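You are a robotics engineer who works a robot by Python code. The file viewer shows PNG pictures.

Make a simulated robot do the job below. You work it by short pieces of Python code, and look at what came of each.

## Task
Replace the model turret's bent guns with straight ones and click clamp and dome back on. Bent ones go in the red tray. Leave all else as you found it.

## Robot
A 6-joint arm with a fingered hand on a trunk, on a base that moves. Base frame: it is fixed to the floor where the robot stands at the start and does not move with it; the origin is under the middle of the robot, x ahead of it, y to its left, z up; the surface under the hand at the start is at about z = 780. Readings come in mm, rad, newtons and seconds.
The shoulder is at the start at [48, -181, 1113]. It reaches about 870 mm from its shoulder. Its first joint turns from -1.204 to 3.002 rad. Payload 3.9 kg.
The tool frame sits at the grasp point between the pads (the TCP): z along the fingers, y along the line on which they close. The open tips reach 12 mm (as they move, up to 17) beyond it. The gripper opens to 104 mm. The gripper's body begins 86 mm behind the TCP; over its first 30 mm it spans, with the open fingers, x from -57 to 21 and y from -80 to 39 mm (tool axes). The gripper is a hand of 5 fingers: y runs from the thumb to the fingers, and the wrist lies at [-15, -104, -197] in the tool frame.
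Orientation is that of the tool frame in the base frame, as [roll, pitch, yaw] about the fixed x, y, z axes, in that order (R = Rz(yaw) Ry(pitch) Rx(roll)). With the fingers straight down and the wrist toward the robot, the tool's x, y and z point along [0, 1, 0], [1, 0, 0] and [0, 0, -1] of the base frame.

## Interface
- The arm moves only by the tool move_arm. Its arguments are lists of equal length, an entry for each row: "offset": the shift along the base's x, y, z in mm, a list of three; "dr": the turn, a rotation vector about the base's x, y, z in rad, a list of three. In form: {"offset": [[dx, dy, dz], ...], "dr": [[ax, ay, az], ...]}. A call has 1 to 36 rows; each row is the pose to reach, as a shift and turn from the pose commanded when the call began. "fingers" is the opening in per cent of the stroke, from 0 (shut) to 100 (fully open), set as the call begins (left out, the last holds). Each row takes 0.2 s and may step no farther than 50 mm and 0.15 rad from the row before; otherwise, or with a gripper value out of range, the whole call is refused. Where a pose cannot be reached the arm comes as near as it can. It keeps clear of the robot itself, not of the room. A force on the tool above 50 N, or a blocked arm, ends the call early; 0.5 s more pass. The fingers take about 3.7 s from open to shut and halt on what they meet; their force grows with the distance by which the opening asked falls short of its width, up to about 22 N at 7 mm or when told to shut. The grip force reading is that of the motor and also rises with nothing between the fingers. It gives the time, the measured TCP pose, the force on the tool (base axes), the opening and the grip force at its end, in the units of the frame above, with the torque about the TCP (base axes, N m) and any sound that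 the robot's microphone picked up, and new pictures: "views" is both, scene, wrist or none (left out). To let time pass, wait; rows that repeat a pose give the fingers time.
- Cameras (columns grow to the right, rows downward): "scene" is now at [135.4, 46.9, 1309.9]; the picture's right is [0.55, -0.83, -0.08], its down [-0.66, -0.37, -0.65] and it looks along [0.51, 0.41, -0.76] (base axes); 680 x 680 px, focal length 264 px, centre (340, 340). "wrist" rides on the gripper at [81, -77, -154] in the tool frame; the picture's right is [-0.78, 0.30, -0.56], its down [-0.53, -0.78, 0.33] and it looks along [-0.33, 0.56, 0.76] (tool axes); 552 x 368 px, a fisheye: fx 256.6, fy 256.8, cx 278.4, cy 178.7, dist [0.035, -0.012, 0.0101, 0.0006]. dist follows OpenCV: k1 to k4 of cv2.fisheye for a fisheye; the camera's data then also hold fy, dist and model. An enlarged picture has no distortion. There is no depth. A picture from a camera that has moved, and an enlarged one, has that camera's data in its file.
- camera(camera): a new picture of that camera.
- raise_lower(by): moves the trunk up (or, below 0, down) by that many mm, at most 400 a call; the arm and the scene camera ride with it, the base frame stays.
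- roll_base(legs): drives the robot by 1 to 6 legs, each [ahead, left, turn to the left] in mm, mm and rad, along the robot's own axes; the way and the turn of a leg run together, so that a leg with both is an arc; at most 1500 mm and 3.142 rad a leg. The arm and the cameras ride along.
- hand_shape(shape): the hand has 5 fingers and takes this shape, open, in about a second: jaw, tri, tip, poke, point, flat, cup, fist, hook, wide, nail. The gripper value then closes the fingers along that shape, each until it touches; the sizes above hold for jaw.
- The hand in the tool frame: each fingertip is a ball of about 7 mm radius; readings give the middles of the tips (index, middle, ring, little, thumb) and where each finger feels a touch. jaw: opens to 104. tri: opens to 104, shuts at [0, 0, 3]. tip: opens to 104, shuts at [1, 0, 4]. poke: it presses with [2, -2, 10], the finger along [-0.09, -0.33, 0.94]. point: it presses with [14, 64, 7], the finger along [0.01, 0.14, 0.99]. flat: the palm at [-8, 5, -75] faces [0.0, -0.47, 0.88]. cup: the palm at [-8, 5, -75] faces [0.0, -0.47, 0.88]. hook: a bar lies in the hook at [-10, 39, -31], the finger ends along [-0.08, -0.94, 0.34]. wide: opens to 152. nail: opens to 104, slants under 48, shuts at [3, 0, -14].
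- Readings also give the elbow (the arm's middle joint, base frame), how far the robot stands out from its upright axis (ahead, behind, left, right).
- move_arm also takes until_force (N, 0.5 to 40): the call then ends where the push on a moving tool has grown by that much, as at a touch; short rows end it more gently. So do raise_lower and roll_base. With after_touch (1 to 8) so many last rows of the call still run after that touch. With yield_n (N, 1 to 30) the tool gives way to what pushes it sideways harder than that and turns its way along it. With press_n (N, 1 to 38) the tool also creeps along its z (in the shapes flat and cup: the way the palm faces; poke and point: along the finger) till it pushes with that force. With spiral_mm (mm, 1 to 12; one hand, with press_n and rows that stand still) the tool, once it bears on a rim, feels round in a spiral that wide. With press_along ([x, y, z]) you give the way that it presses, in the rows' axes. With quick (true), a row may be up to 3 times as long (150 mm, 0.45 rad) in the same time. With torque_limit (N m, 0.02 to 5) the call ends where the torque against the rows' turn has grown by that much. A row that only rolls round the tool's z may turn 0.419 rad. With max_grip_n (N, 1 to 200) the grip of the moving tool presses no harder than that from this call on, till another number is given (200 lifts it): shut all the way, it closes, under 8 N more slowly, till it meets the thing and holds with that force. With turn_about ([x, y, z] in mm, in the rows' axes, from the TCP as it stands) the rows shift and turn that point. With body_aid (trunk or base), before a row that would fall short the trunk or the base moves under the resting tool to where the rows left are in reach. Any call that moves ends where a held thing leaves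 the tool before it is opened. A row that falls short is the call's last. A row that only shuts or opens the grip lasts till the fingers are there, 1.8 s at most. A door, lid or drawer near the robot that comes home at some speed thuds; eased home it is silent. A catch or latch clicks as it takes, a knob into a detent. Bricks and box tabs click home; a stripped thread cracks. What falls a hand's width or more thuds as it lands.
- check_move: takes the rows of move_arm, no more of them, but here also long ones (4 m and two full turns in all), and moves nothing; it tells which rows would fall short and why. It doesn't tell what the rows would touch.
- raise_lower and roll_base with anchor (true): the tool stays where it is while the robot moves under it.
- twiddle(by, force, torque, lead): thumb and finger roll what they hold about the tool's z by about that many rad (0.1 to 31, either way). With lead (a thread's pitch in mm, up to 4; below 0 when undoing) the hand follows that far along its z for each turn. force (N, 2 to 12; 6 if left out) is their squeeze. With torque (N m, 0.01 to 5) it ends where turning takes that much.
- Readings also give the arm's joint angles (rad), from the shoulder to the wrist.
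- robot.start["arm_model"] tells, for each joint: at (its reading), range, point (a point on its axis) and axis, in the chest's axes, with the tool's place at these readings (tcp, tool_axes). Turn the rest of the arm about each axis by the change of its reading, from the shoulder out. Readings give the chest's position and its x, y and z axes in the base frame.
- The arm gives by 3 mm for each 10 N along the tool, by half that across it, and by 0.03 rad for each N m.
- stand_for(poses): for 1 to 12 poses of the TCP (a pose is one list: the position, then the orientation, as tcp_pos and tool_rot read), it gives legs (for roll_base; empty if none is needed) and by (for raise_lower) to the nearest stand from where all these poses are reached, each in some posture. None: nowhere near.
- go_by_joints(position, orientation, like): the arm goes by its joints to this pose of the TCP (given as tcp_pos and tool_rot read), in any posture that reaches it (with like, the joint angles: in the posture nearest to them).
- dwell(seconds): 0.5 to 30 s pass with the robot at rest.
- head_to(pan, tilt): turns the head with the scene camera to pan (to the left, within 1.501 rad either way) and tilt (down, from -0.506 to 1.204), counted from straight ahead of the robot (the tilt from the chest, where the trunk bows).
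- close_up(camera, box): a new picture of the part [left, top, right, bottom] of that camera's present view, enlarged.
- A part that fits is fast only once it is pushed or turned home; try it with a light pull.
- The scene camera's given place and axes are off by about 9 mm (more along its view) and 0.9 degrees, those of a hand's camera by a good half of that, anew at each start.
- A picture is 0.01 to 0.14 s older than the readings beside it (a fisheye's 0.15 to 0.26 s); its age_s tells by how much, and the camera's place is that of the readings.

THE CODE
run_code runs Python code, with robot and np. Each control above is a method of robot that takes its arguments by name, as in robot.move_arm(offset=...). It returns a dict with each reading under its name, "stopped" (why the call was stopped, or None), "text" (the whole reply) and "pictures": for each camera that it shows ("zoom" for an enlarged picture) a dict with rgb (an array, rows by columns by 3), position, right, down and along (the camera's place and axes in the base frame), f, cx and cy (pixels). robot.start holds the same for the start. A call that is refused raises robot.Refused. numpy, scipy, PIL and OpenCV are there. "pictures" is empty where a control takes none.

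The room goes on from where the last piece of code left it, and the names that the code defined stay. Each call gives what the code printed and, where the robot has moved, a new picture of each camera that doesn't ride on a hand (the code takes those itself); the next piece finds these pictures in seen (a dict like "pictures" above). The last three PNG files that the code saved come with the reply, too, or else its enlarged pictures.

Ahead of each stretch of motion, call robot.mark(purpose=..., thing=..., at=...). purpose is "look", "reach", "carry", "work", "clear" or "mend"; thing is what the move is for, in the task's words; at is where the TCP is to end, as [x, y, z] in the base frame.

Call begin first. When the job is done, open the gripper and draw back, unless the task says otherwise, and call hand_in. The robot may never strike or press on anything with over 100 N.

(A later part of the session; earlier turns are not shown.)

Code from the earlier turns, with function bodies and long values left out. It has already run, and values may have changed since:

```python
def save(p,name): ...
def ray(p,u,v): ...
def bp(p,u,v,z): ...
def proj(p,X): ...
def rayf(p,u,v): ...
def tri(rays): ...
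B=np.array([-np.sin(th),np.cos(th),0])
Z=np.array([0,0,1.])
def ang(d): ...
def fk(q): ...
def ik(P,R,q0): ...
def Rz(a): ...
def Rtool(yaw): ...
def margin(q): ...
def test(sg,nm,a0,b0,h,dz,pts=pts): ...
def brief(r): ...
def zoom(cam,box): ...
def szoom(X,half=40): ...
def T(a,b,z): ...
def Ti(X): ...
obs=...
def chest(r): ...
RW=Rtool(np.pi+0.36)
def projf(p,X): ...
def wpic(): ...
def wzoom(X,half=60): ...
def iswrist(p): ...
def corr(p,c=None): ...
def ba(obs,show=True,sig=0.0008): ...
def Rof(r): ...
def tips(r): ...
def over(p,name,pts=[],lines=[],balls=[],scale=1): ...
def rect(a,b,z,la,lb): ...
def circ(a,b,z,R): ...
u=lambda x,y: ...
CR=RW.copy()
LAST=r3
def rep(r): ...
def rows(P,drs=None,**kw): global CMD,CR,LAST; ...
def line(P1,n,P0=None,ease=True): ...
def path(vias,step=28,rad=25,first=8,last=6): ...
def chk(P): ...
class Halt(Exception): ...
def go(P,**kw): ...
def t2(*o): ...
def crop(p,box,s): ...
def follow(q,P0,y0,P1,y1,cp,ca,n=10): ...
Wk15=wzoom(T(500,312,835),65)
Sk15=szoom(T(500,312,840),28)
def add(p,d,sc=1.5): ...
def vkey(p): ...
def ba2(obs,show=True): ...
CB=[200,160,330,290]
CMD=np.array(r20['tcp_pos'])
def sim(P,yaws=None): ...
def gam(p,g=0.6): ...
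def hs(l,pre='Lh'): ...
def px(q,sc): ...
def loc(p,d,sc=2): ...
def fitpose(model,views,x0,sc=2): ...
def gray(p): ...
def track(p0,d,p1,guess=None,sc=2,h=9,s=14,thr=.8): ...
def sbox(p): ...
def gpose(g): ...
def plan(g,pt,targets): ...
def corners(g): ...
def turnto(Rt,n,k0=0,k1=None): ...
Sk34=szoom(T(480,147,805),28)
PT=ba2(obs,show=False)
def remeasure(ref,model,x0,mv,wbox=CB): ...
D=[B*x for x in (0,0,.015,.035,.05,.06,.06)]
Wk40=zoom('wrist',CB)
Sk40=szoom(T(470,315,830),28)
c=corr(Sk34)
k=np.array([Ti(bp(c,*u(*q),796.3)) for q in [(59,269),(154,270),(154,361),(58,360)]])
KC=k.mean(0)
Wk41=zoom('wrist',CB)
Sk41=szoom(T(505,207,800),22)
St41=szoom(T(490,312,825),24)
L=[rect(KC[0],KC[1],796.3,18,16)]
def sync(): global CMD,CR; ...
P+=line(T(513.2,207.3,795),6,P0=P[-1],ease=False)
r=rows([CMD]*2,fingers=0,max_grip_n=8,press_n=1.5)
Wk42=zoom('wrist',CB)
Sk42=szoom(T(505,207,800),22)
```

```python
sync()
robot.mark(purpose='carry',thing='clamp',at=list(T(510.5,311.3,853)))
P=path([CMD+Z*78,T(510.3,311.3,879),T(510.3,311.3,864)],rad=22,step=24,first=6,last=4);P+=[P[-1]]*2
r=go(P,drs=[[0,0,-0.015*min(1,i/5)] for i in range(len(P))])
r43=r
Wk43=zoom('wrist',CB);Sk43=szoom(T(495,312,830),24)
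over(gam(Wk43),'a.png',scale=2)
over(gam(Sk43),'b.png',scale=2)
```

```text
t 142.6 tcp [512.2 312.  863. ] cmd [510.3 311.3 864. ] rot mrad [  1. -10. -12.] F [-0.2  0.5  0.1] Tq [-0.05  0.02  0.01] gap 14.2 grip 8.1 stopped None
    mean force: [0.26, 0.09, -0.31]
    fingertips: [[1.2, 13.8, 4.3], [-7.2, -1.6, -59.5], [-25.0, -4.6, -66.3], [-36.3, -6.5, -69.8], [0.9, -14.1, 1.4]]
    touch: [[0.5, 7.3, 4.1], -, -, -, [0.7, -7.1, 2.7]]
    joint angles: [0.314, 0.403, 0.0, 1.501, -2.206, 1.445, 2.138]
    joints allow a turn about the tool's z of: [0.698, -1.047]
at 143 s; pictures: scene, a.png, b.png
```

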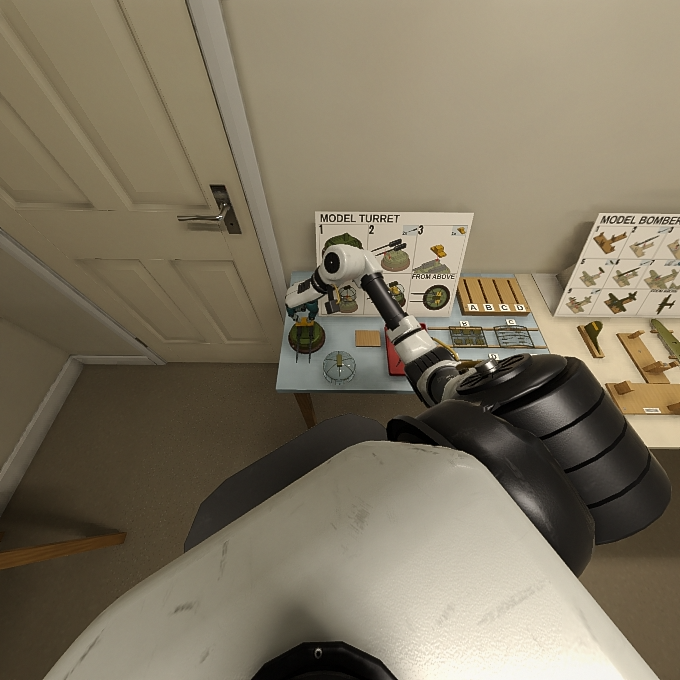

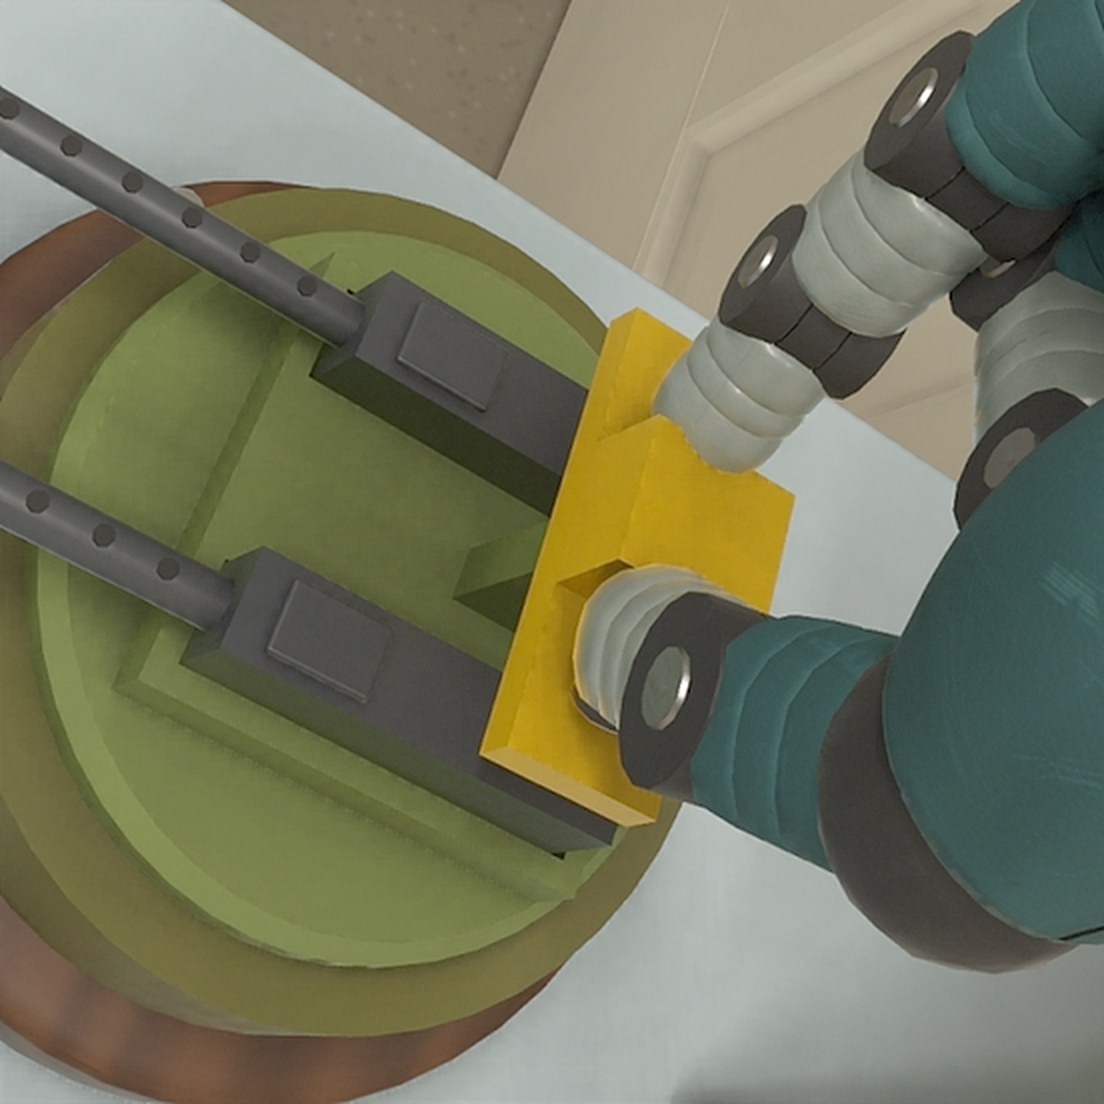

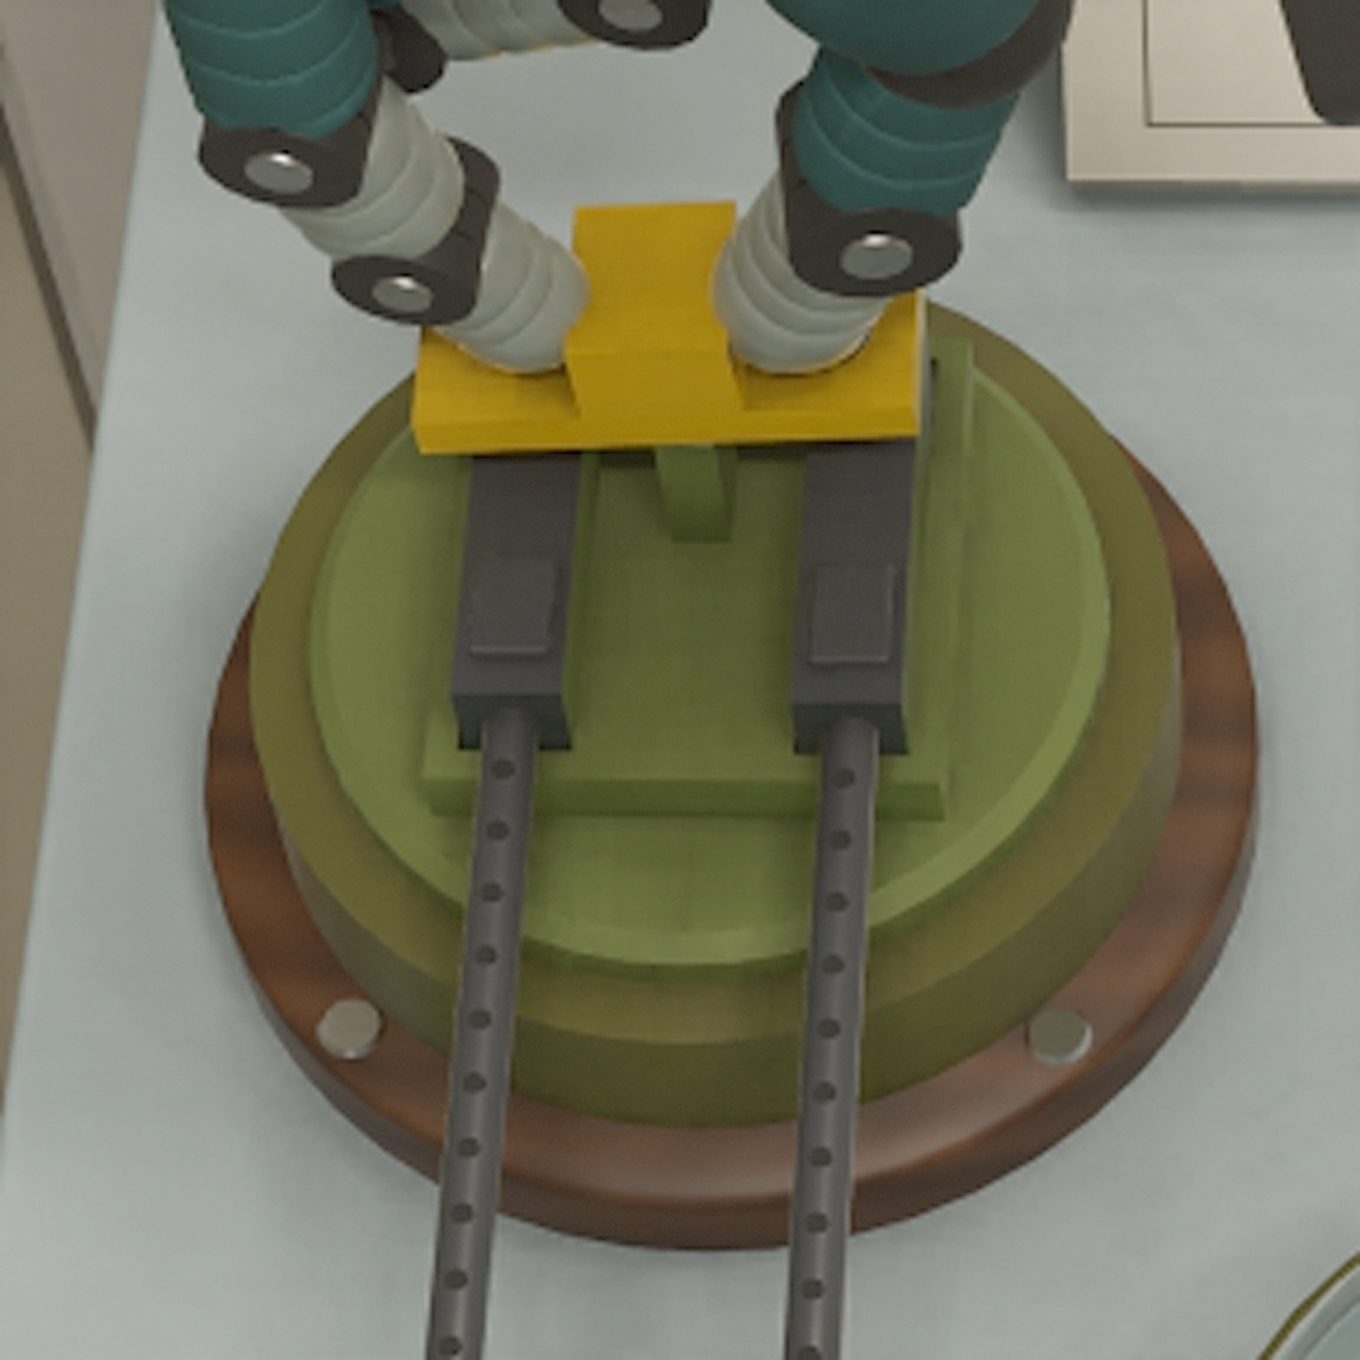

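```python
KM={}
for n,(i,j) in dict(FL=(-1,1),FR=(-1,-1),BL=(1,1),BR=(1,-1)).items():
    KM['w'+n]=[9*i,25*j,5];KM['u'+n]=[9*i,25*j,0];KM['b'+n]=[9*i,8*j,16];KM['c'+n]=[9*i,8*j,5]
def got(p,names): return {n:(q+.5)*2-.5 for n in names if n in obs for pp,q in obs[n] if pp is p}
st=[n for n in obs if n not in KM]
g0=fitpose(KM,[(loc(p,got(p,st)),got(p,KM)) for p in (Wk15,Sk15)],[511,311,833])
w43=dict(hs([(169,568),(104,535),(38,501)],'Rh'),NFL=(265,547),NFR=(218,647),NBR=(612,843),pFR=(134,681),pFL=(336,251),bedLFR=(308,374),bedLFL=(351,289),postFL=(471,549),postFR=(452,598),bedRFR=(179,661))
kw43=dict(wFL=(638,306),uFL=(611,323),wFR=(498,746),uFR=(479,755),wBR=(655,821),uBR=(629,828),bFL=(662,414),bBL=(795,496),bFR=(619,559),cFR=(558,586))
s43=dict(hs([(843,777),(840,839),(836,902),(832,964),(828,1028)],'Rh'),NFL=(791,704),NFR=(901,705),screwL=(350,1028),screw=(1059,1036),pFL=(421,777),pFR=(941,783),sheetBL=(1068,180),postFL=(671,541),postFR=(730,542))
ks43=dict(bBL=(576,208),bBR=(735,202),bFR=(727,348),bFL=(564,355),wFL=(411,424),wFR=(914,405),uFL=(419,454),uFR=(918,434))
g=fitpose(KM,[(loc(Wk43,w43),kw43),(loc(Sk43,s43),ks43)],[511,311,843])
```

```text
loc shift [-0.45  0.43 -0.22] rms px 0.85
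loc shift [ 0.21  0.01 -0.17] rms px 0.52
pose [511.31 311.33 832.37] rot mrad [-4. -2.  3.] sd [0.18 0.12 0.29] [5. 7. 3.] rms 0.85
loc shift [0.1  1.04 0.53] rms px 0.54
loc shift [-0.05 -0.08 -0.03] rms px 0.5
pose [513.69 312.7  842.55] rot mrad [-47.   8.  30.] sd [0.17 0.12 0.25] [5. 7. 4.] rms 1.48
at 143 s; pictures: none, as the robot has not moved
```

```python
P,D=plan(g,[0,0,0],[((512.4,312,842.3),[-.02,.004,.015])]+[((511.3,311.35,841.8),[0,0,.003])]*3)
r=go(P,drs=D)
r44=r
Wk44=zoom('wrist',CB);Sk44=zoom('scene',np.round(sbox(Sk43)))
w44=track(Wk43,w43,Wk44,lambda n,q:q+proj(corr(Wk44),PT[n])-proj(corr(Wk43),PT[n]));s44=track(Sk43,s43,Sk44)
cw,cs=loc(Wk44,w44),loc(Sk44,s44)
over(gam(Wk44),'a.png',scale=2)
over(gam(Sk44),'b.png',scale=2)
```

```text
t 143.5 tcp [509.8 308.5 860.6] cmd [507.7 309.  863.2] rot mrad [ 45. -10. -36.] F [-1.  -0.6  0.1] Tq [-0.04  0.    0.  ] gap 15.1 grip 7.9 stopped None
    mean force: [0.3, 0.45, -0.15]
    fingertips: [[1.5, 12.4, 2.8], [-7.2, -1.6, -59.5], [-25.0, -4.6, -66.3], [-36.3, -6.5, -69.8], [2.1, -14.5, 2.1]]
    touch: [[0.9, 7.1, 3.1], -, -, -, [1.1, -8.7, 3.7]]
    joint angles: [0.274, 0.428, 0.0, 1.522, -2.149, 1.384, 2.145]
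    joints allow a turn about the tool's z of: [0.698, -1.047]
loc shift [0.29 0.04 0.53] rms px 0.73
loc shift [-0.12 -0.25 -0.02] rms px 0.65
at 144 s; pictures: scene, a.png, b.png
```

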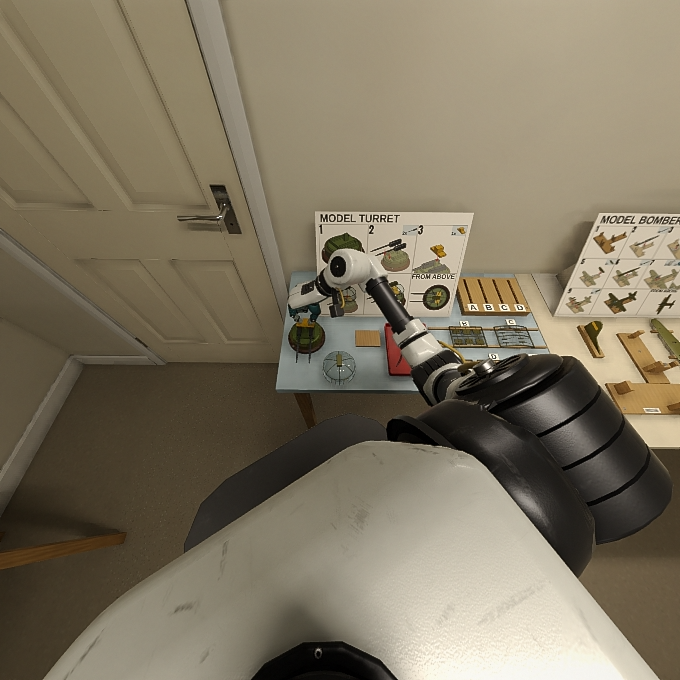

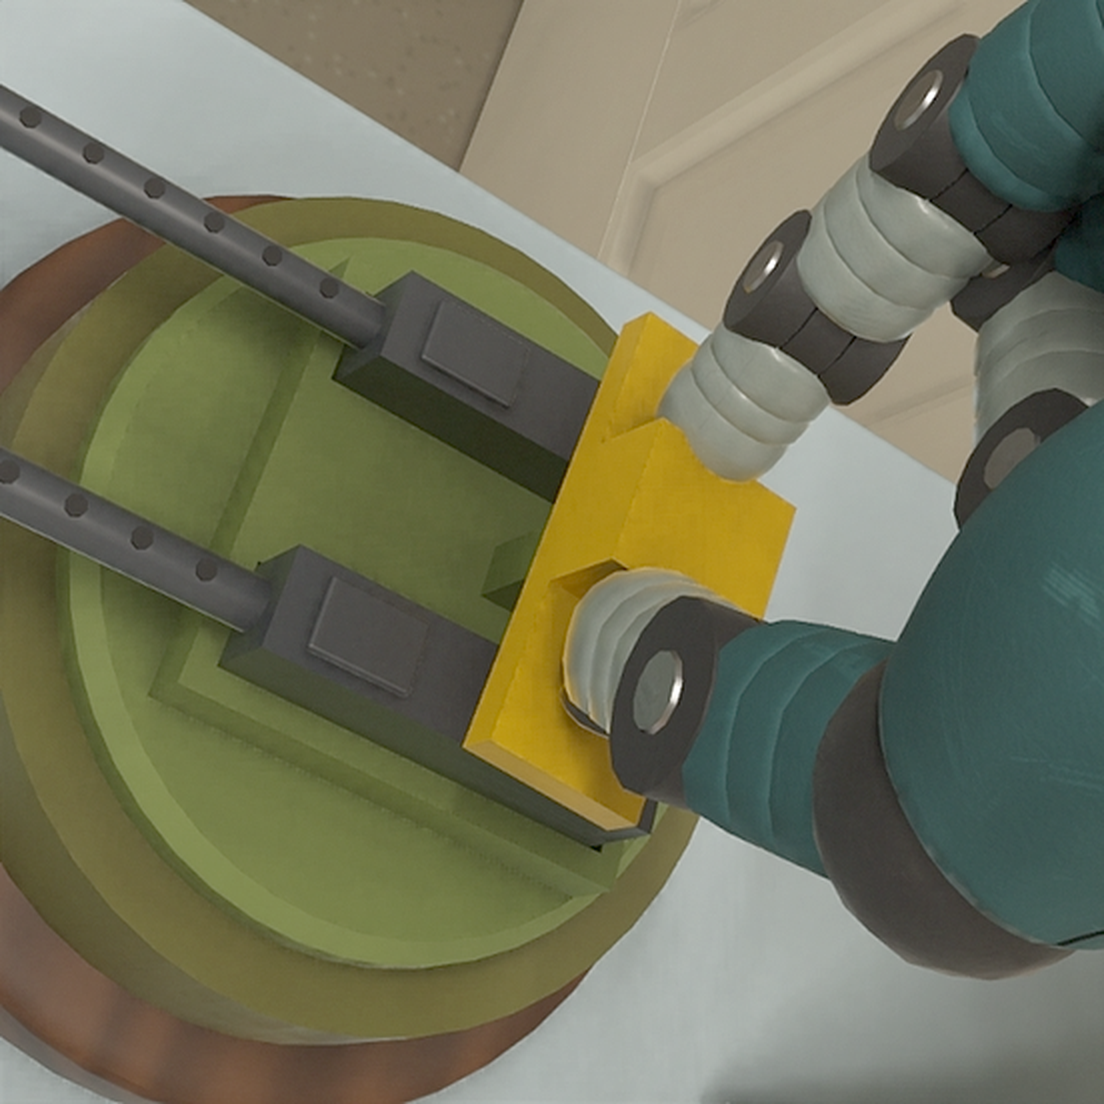

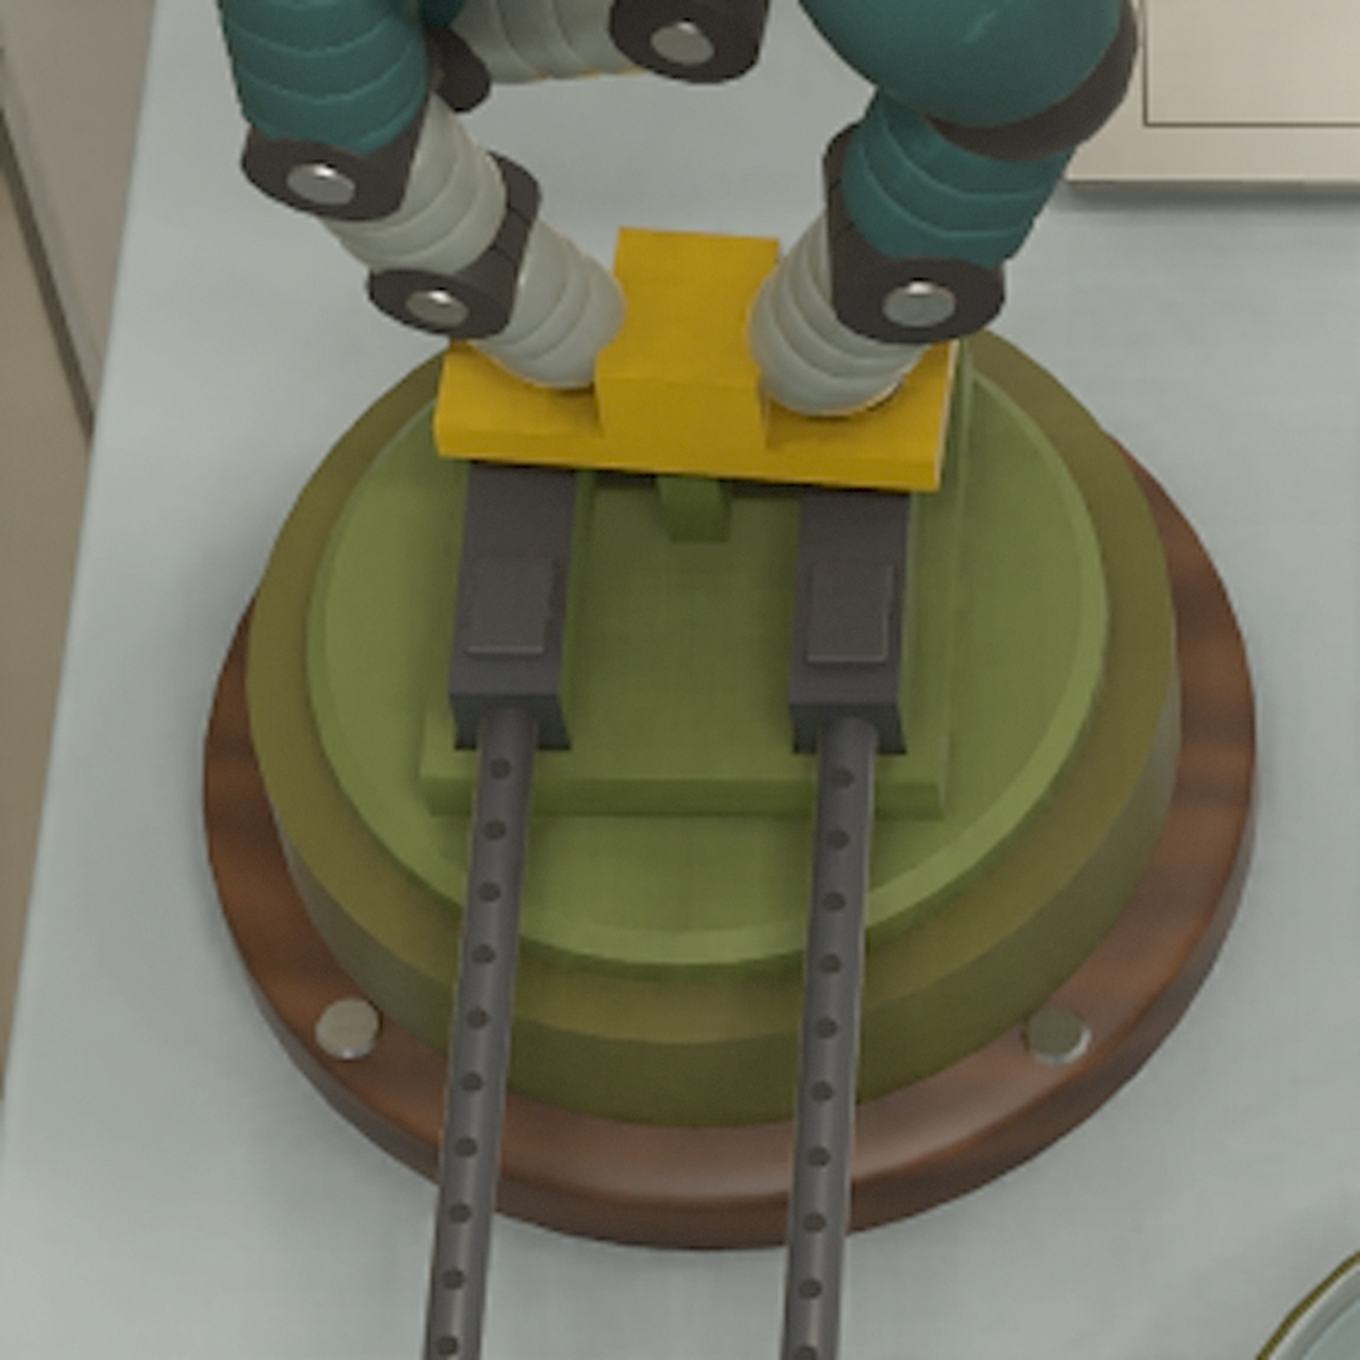

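```python
kw44=dict(wFL=(650,311),uFL=(623,324),wFR=(486,739),uFR=(463,747),wBR=(637,825),uBR=(607,831),bFL=(665,417),bBL=(796,508),bFR=(613,559),cFR=(552,582))
ks44=dict(bBL=(620,227),bBR=(779,239),bFR=(758,385),bFL=(597,375),wFL=(434,426),wFR=(936,459),uFL=(440,455),uFR=(938,490))
g=fitpose(KM,[(cw,kw44),(cs,ks44)],[511,311,841])
```

```text
pose [510.45 309.6  842.16] rot mrad [ 20.  15. -51.] sd [0.13 0.09 0.19] [4. 6. 3.] rms 0.89
at 144 s; pictures: none, as the robot has not moved
```

```python
robot.mark(purpose='work',thing='clamp',at=list(T(510.5,310.5,852)))
P,D=plan(g,[0,0,0],[((511.25,311.2,z),[0,0,-.005]) for z in (842,841.2,840.2,839,837.6,836,834.5,833.3)])
r=rows(P,drs=D,until_force=2.5)
r45=r
Wk45=zoom('wrist',CB);Sk45=zoom('scene',np.round(sbox(Sk43)))
w45=track(Wk43,w43,Wk45,lambda n,q:q+proj(corr(Wk45),PT[n])-proj(corr(Wk43),PT[n]));s45=track(Sk43,s43,Sk45)
cw,cs=loc(Wk45,w45),loc(Sk45,s45)
over(gam(Wk45),'a.png',scale=2)
over(gam(Sk45),'b.png',scale=2)
```

```text
t 145.6 tcp [508.2 311.6 853.5] cmd [508.3 311.  854.3] rot mrad [ 25. -31.   4.] F [-0.2 -0.2  1.1] Tq [ 0.01  0.01 -0.01] gap 13.3 grip 8.3 stopped None
    fingertips: [[1.5, 12.4, 2.8], [-7.2, -1.6, -59.5], [-25.0, -4.6, -66.3], [-36.3, -6.5, -69.8], [1.1, -13.8, 2.6]]
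    touch: [[0.2, 7.4, 3.0], -, -, -, [1.1, -9.3, 3.0]]
    joint angles: [0.281, 0.407, 0.0, 1.503, -2.182, 1.4, 2.093]
    joints allow a turn about the tool's z of: [0.698, -1.047]
loc shift [ 0.15 -0.19 -0.17] rms px 0.96
loc shift [-0.1  -0.21 -0.01] rms px 0.54
at 146 s; pictures: scene, a.png, b.png
```

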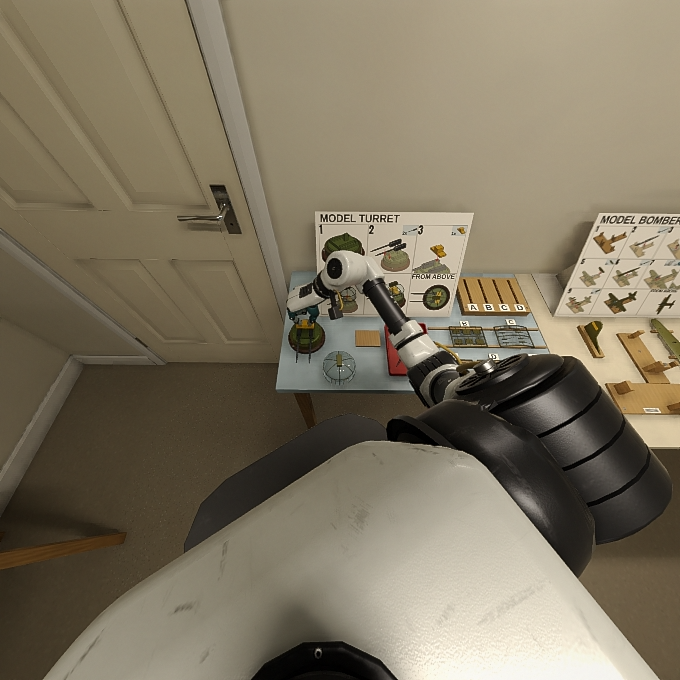

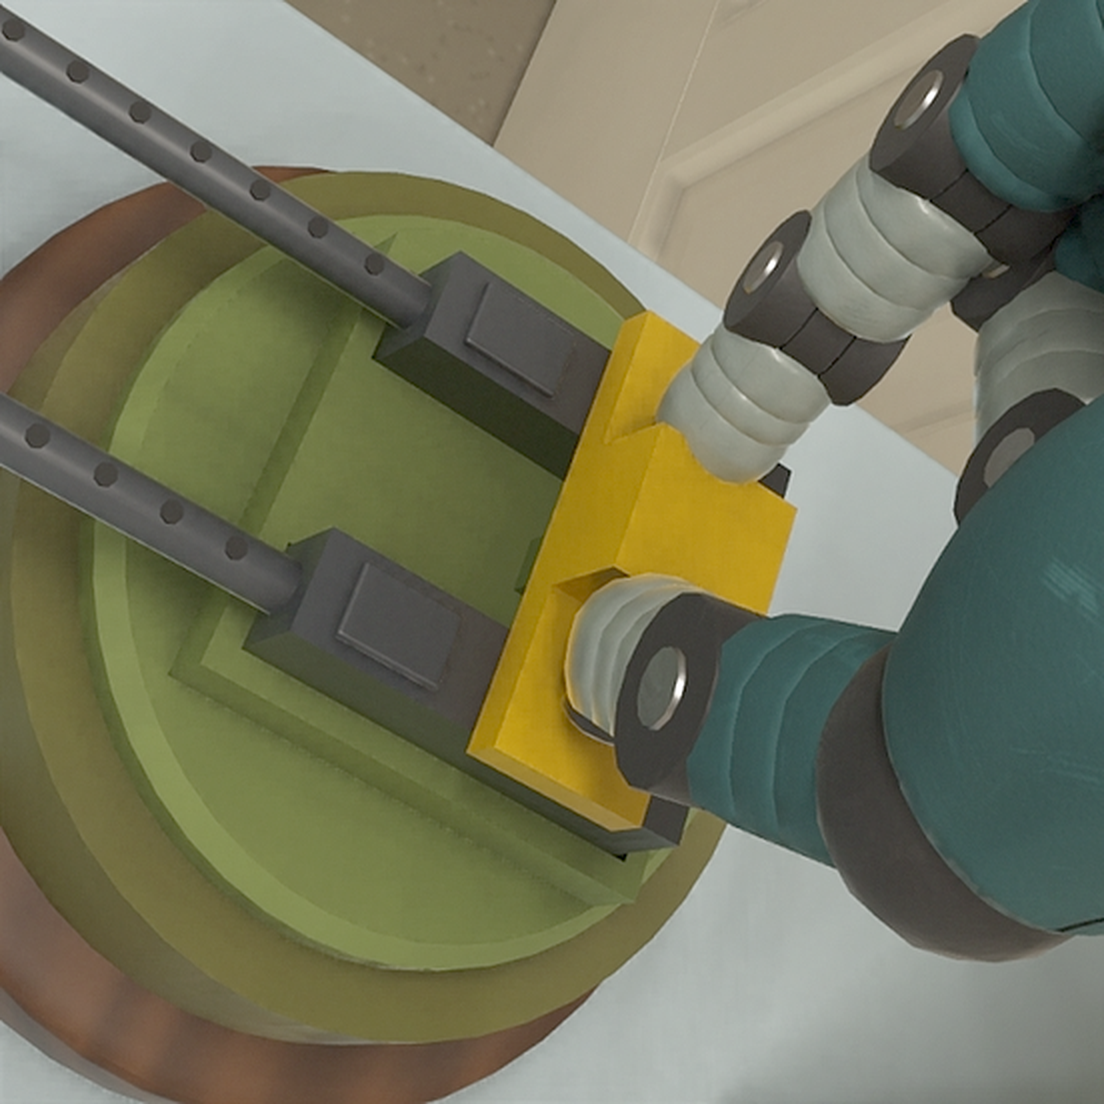

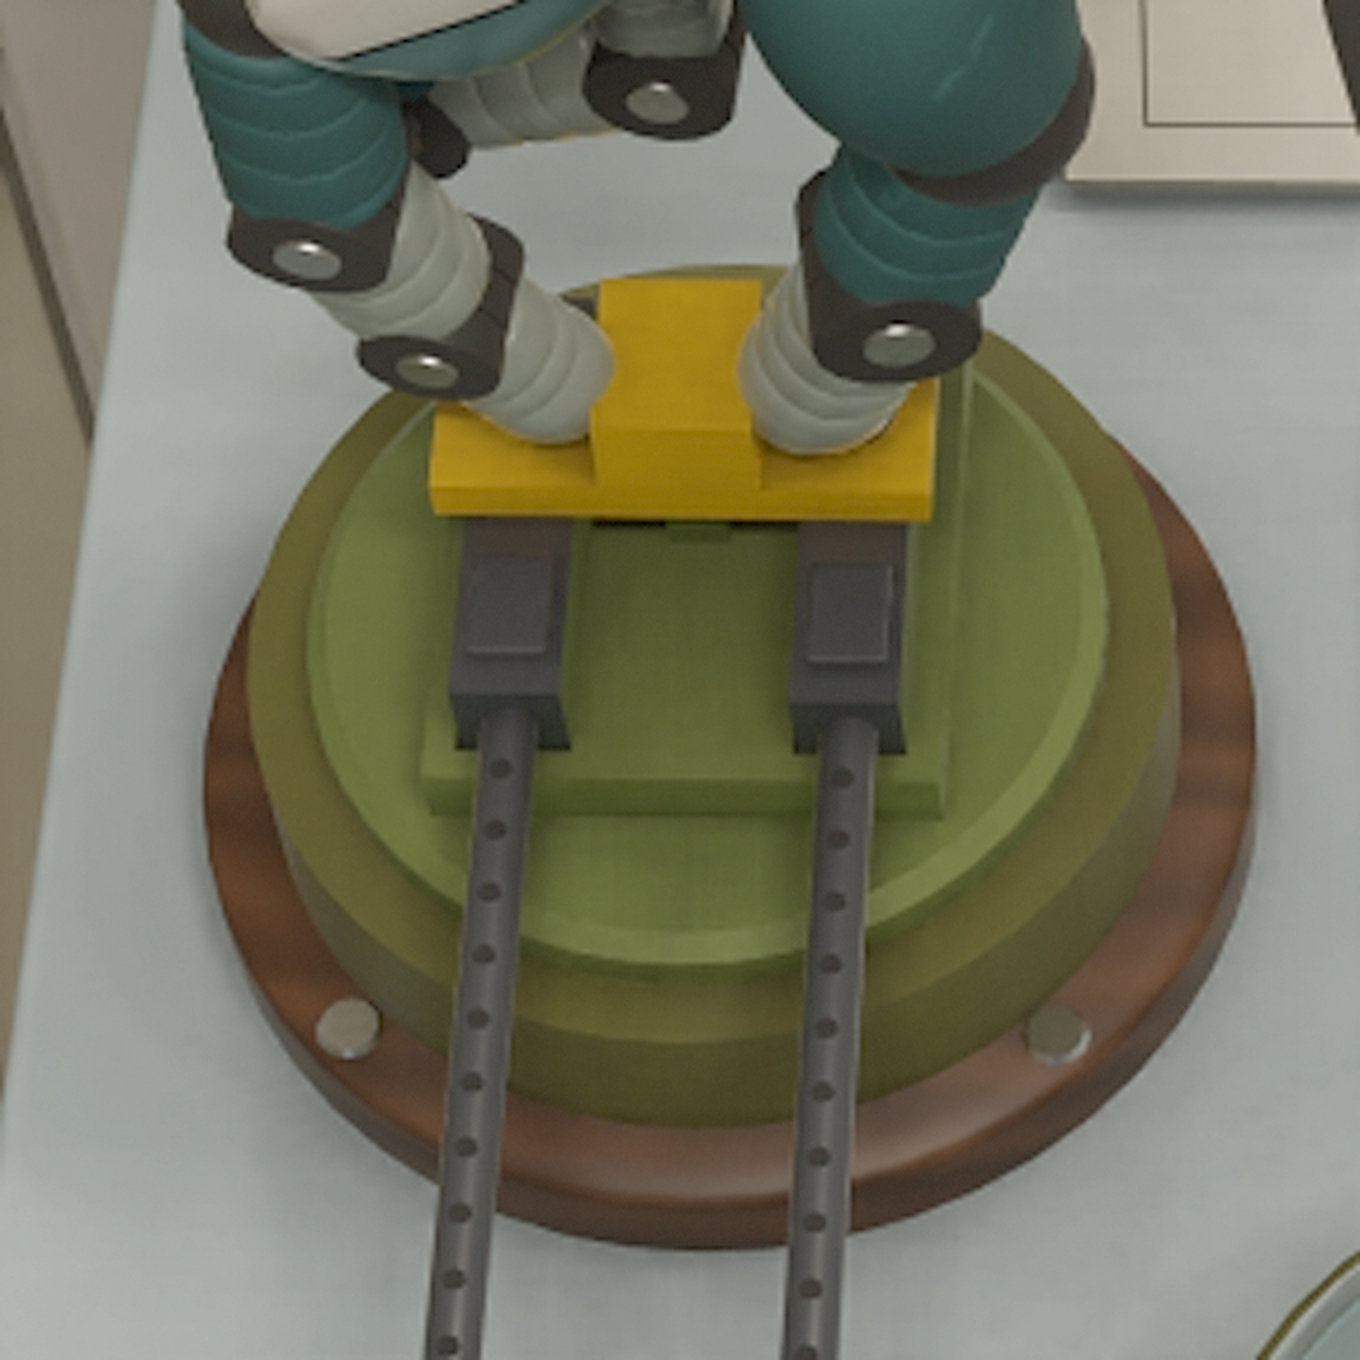

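```python
r=rows(line(CMD+T(0.4,0,-7),7,ease=False),until_force=7)
r46=r
Wk46=zoom('wrist',CB);Sk46=zoom('scene',np.round(sbox(Sk43)))
over(gam(Wk46),'a.png',scale=2)
over(gam(Sk46),'b.png',scale=2)
```

```text
t 147.4 tcp [509.6 309.6 852.7] cmd [509.6 309.6 852.7] rot mrad [ 24. -31.   4.] F [0.1 0.1 2.1] Tq [-0.06 -0.05 -0.01] gap 13.4 grip 8.1 stopped stopped in row 6: the force on the tool changed by as much as was asked; the commanded pose now lies on the row's line, as far along as the tool got
    fingertips: [[1.1, 12.1, 4.1], [-7.2, -1.6, -59.5], [-25.0, -4.6, -66.3], [-36.3, -6.5, -69.8], [1.1, -13.8, 2.6]]
    touch: [[1.6, 8.2, 3.1], -, -, -, [0.7, -9.9, 3.7]]
    joint angles: [0.281, 0.407, 0.0, 1.499, -2.182, 1.398, 2.089]
    joints allow a turn about the tool's z of: [0.698, -1.047]
    heard: snap
    stopped in row 6: the force on the tool changed by as much as was asked; the commanded pose now lies on the row's line, as far along as the tool got
at 147 s; pictures: scene, a.png, b.png
```

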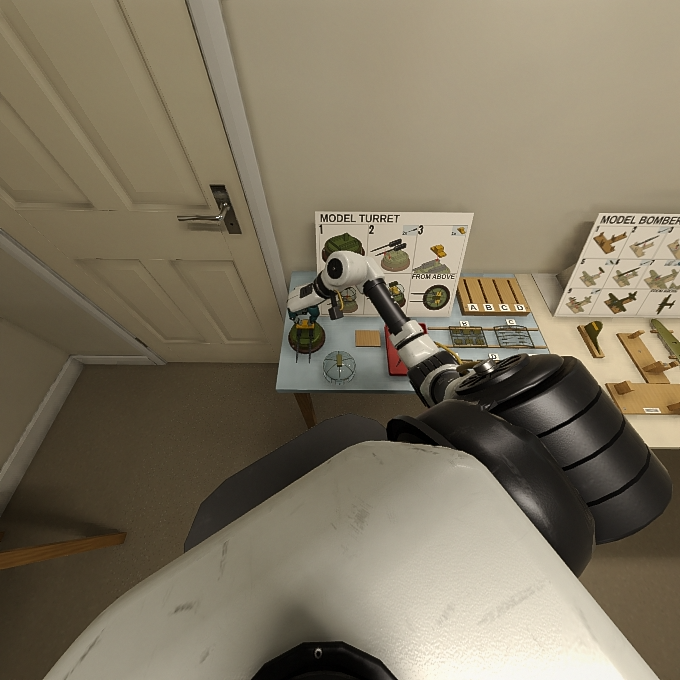

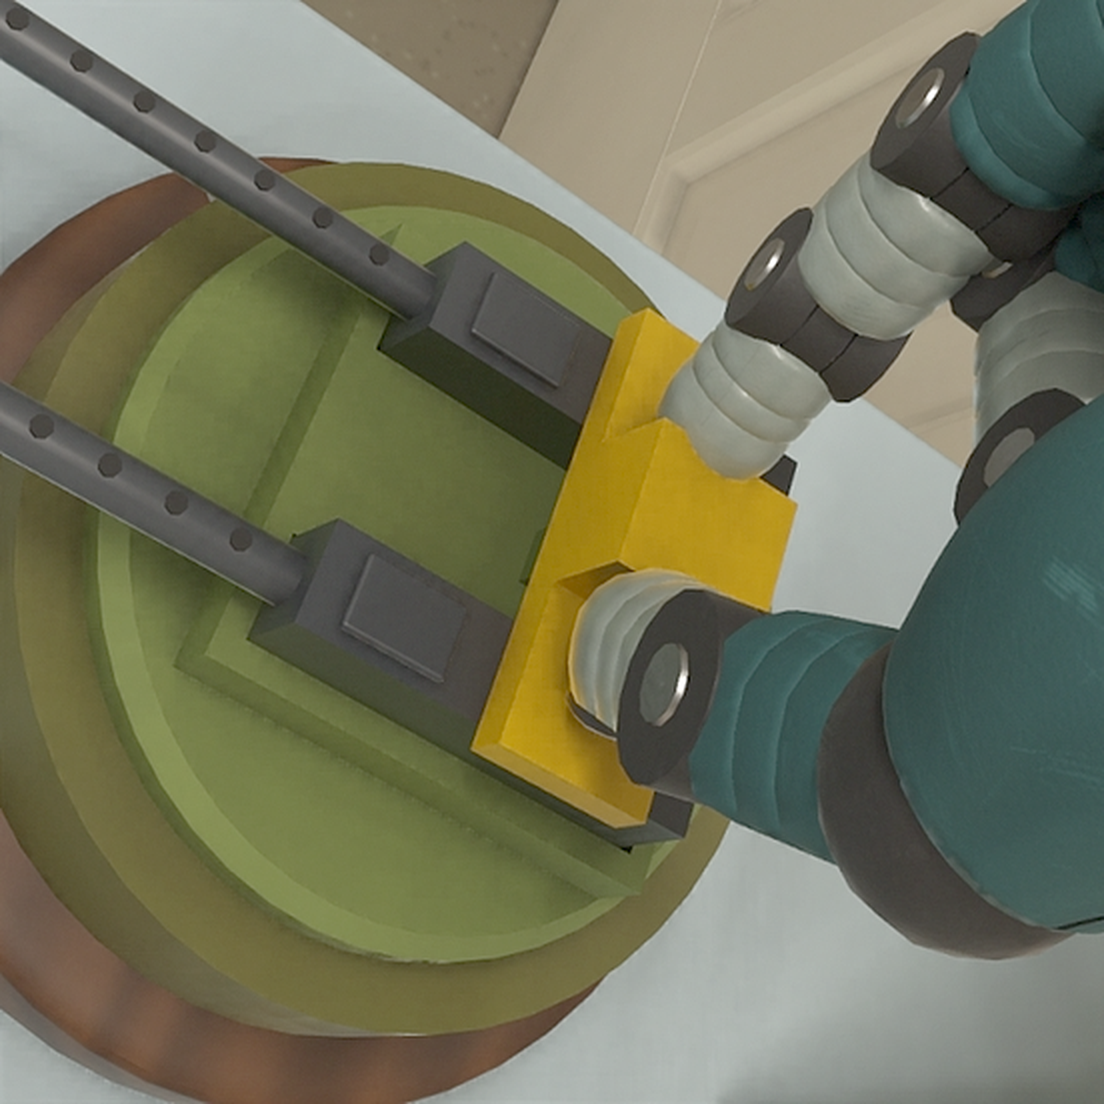

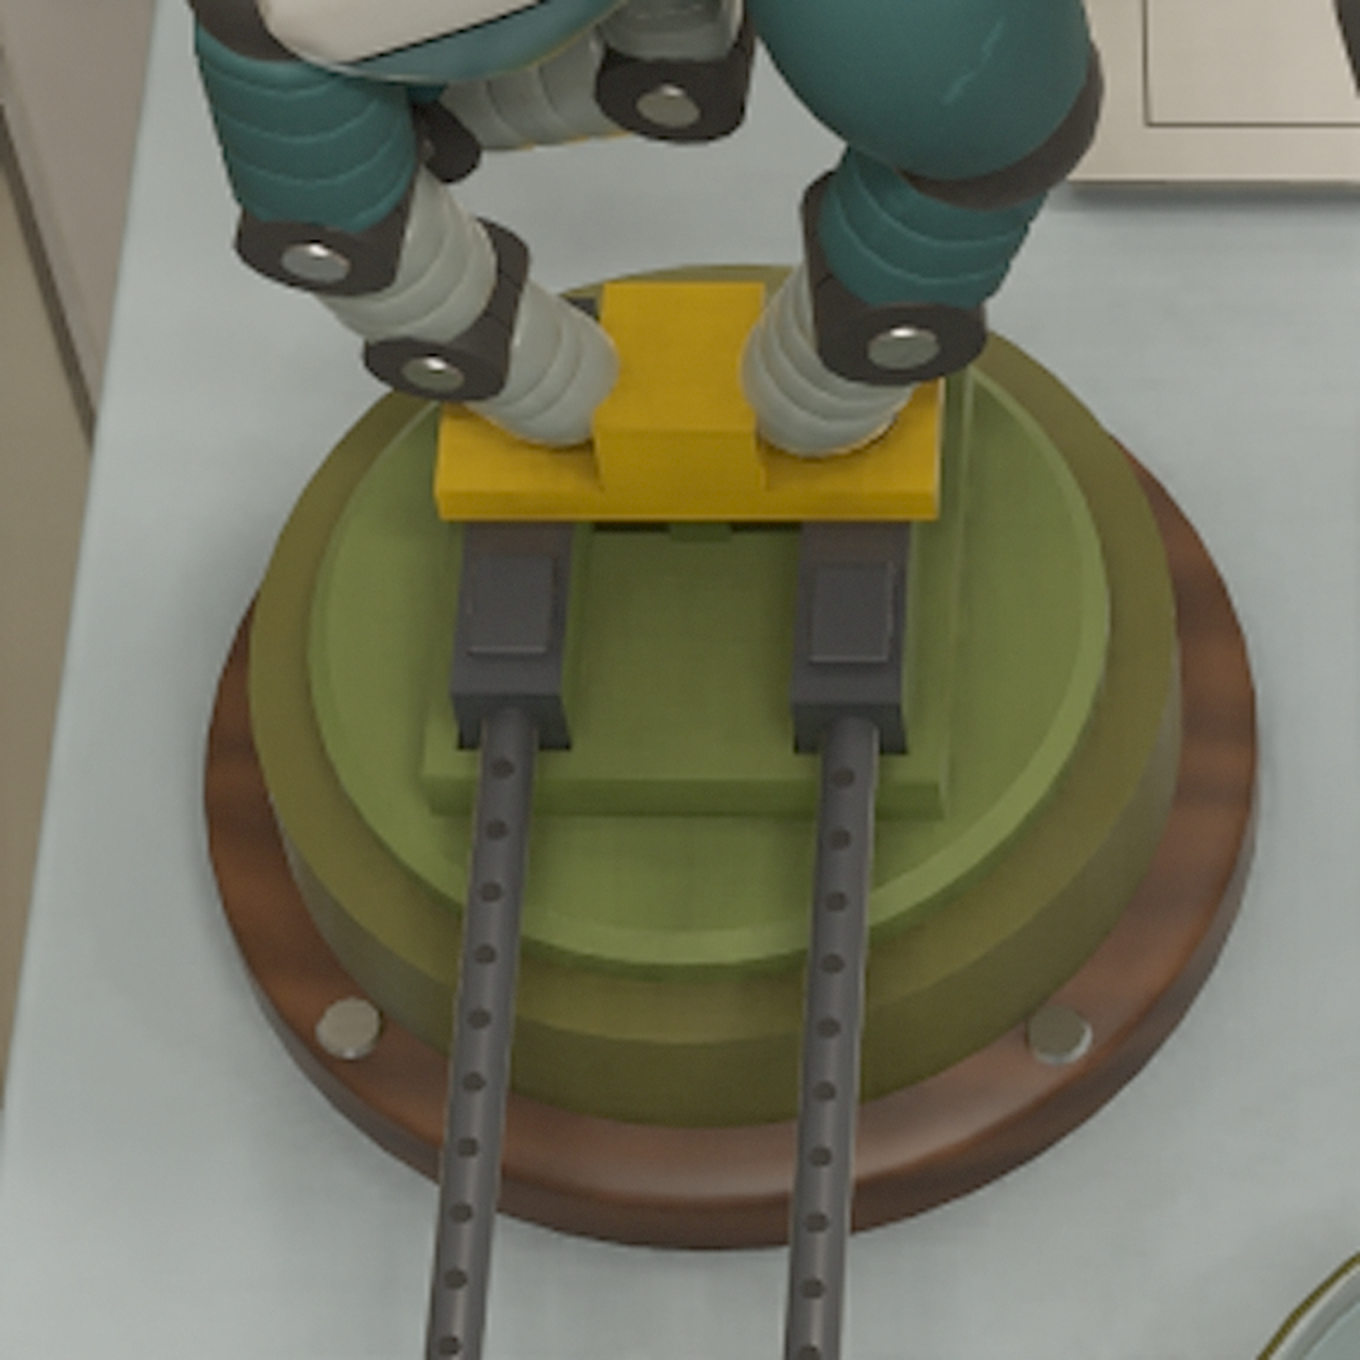

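```python
P=line(CMD+Z*2.4,5,ease=False);P+=[P[-1]]*2
r=rows(P,until_force=3.2)
r47=r
Sk47=zoom('scene',np.round(sbox(Sk43)))
over(gam(Sk47),'b.png',scale=2)
```

```text
t 149.2 tcp [509.5 310.1 853.1] cmd [509.5 310.1 853.1] rot mrad [ 25. -31.   4.] F [-0.6  1.3 -2.5] Tq [-0.   -0.01  0.  ] gap 12.8 grip 7.8 stopped stopped in row 7: the force on the tool changed by as much as was asked; the commanded pose now lies on the row's line, as far along as the tool got
    mean force: [-0.4, 2.17, -2.54]
    fingertips: [[1.5, 13.1, 4.3], [-7.2, -1.6, -59.5], [-25.0, -4.6, -66.3], [-36.3, -6.5, -69.8], [1.1, -13.8, 2.6]]
    touch: [[1.1, 8.3, 3.9], -, -, -, [1.2, -7.9, 2.4]]
    joint angles: [0.281, 0.408, 0.0, 1.503, -2.178, 1.398, 2.091]
    joints allow a turn about the tool's z of: [0.698, -1.047]
    stopped in row 7: the force on the tool changed by as much as was asked; the commanded pose now lies on the row's line, as far along as the tool got
at 149 s; pictures: scene, b.png
```

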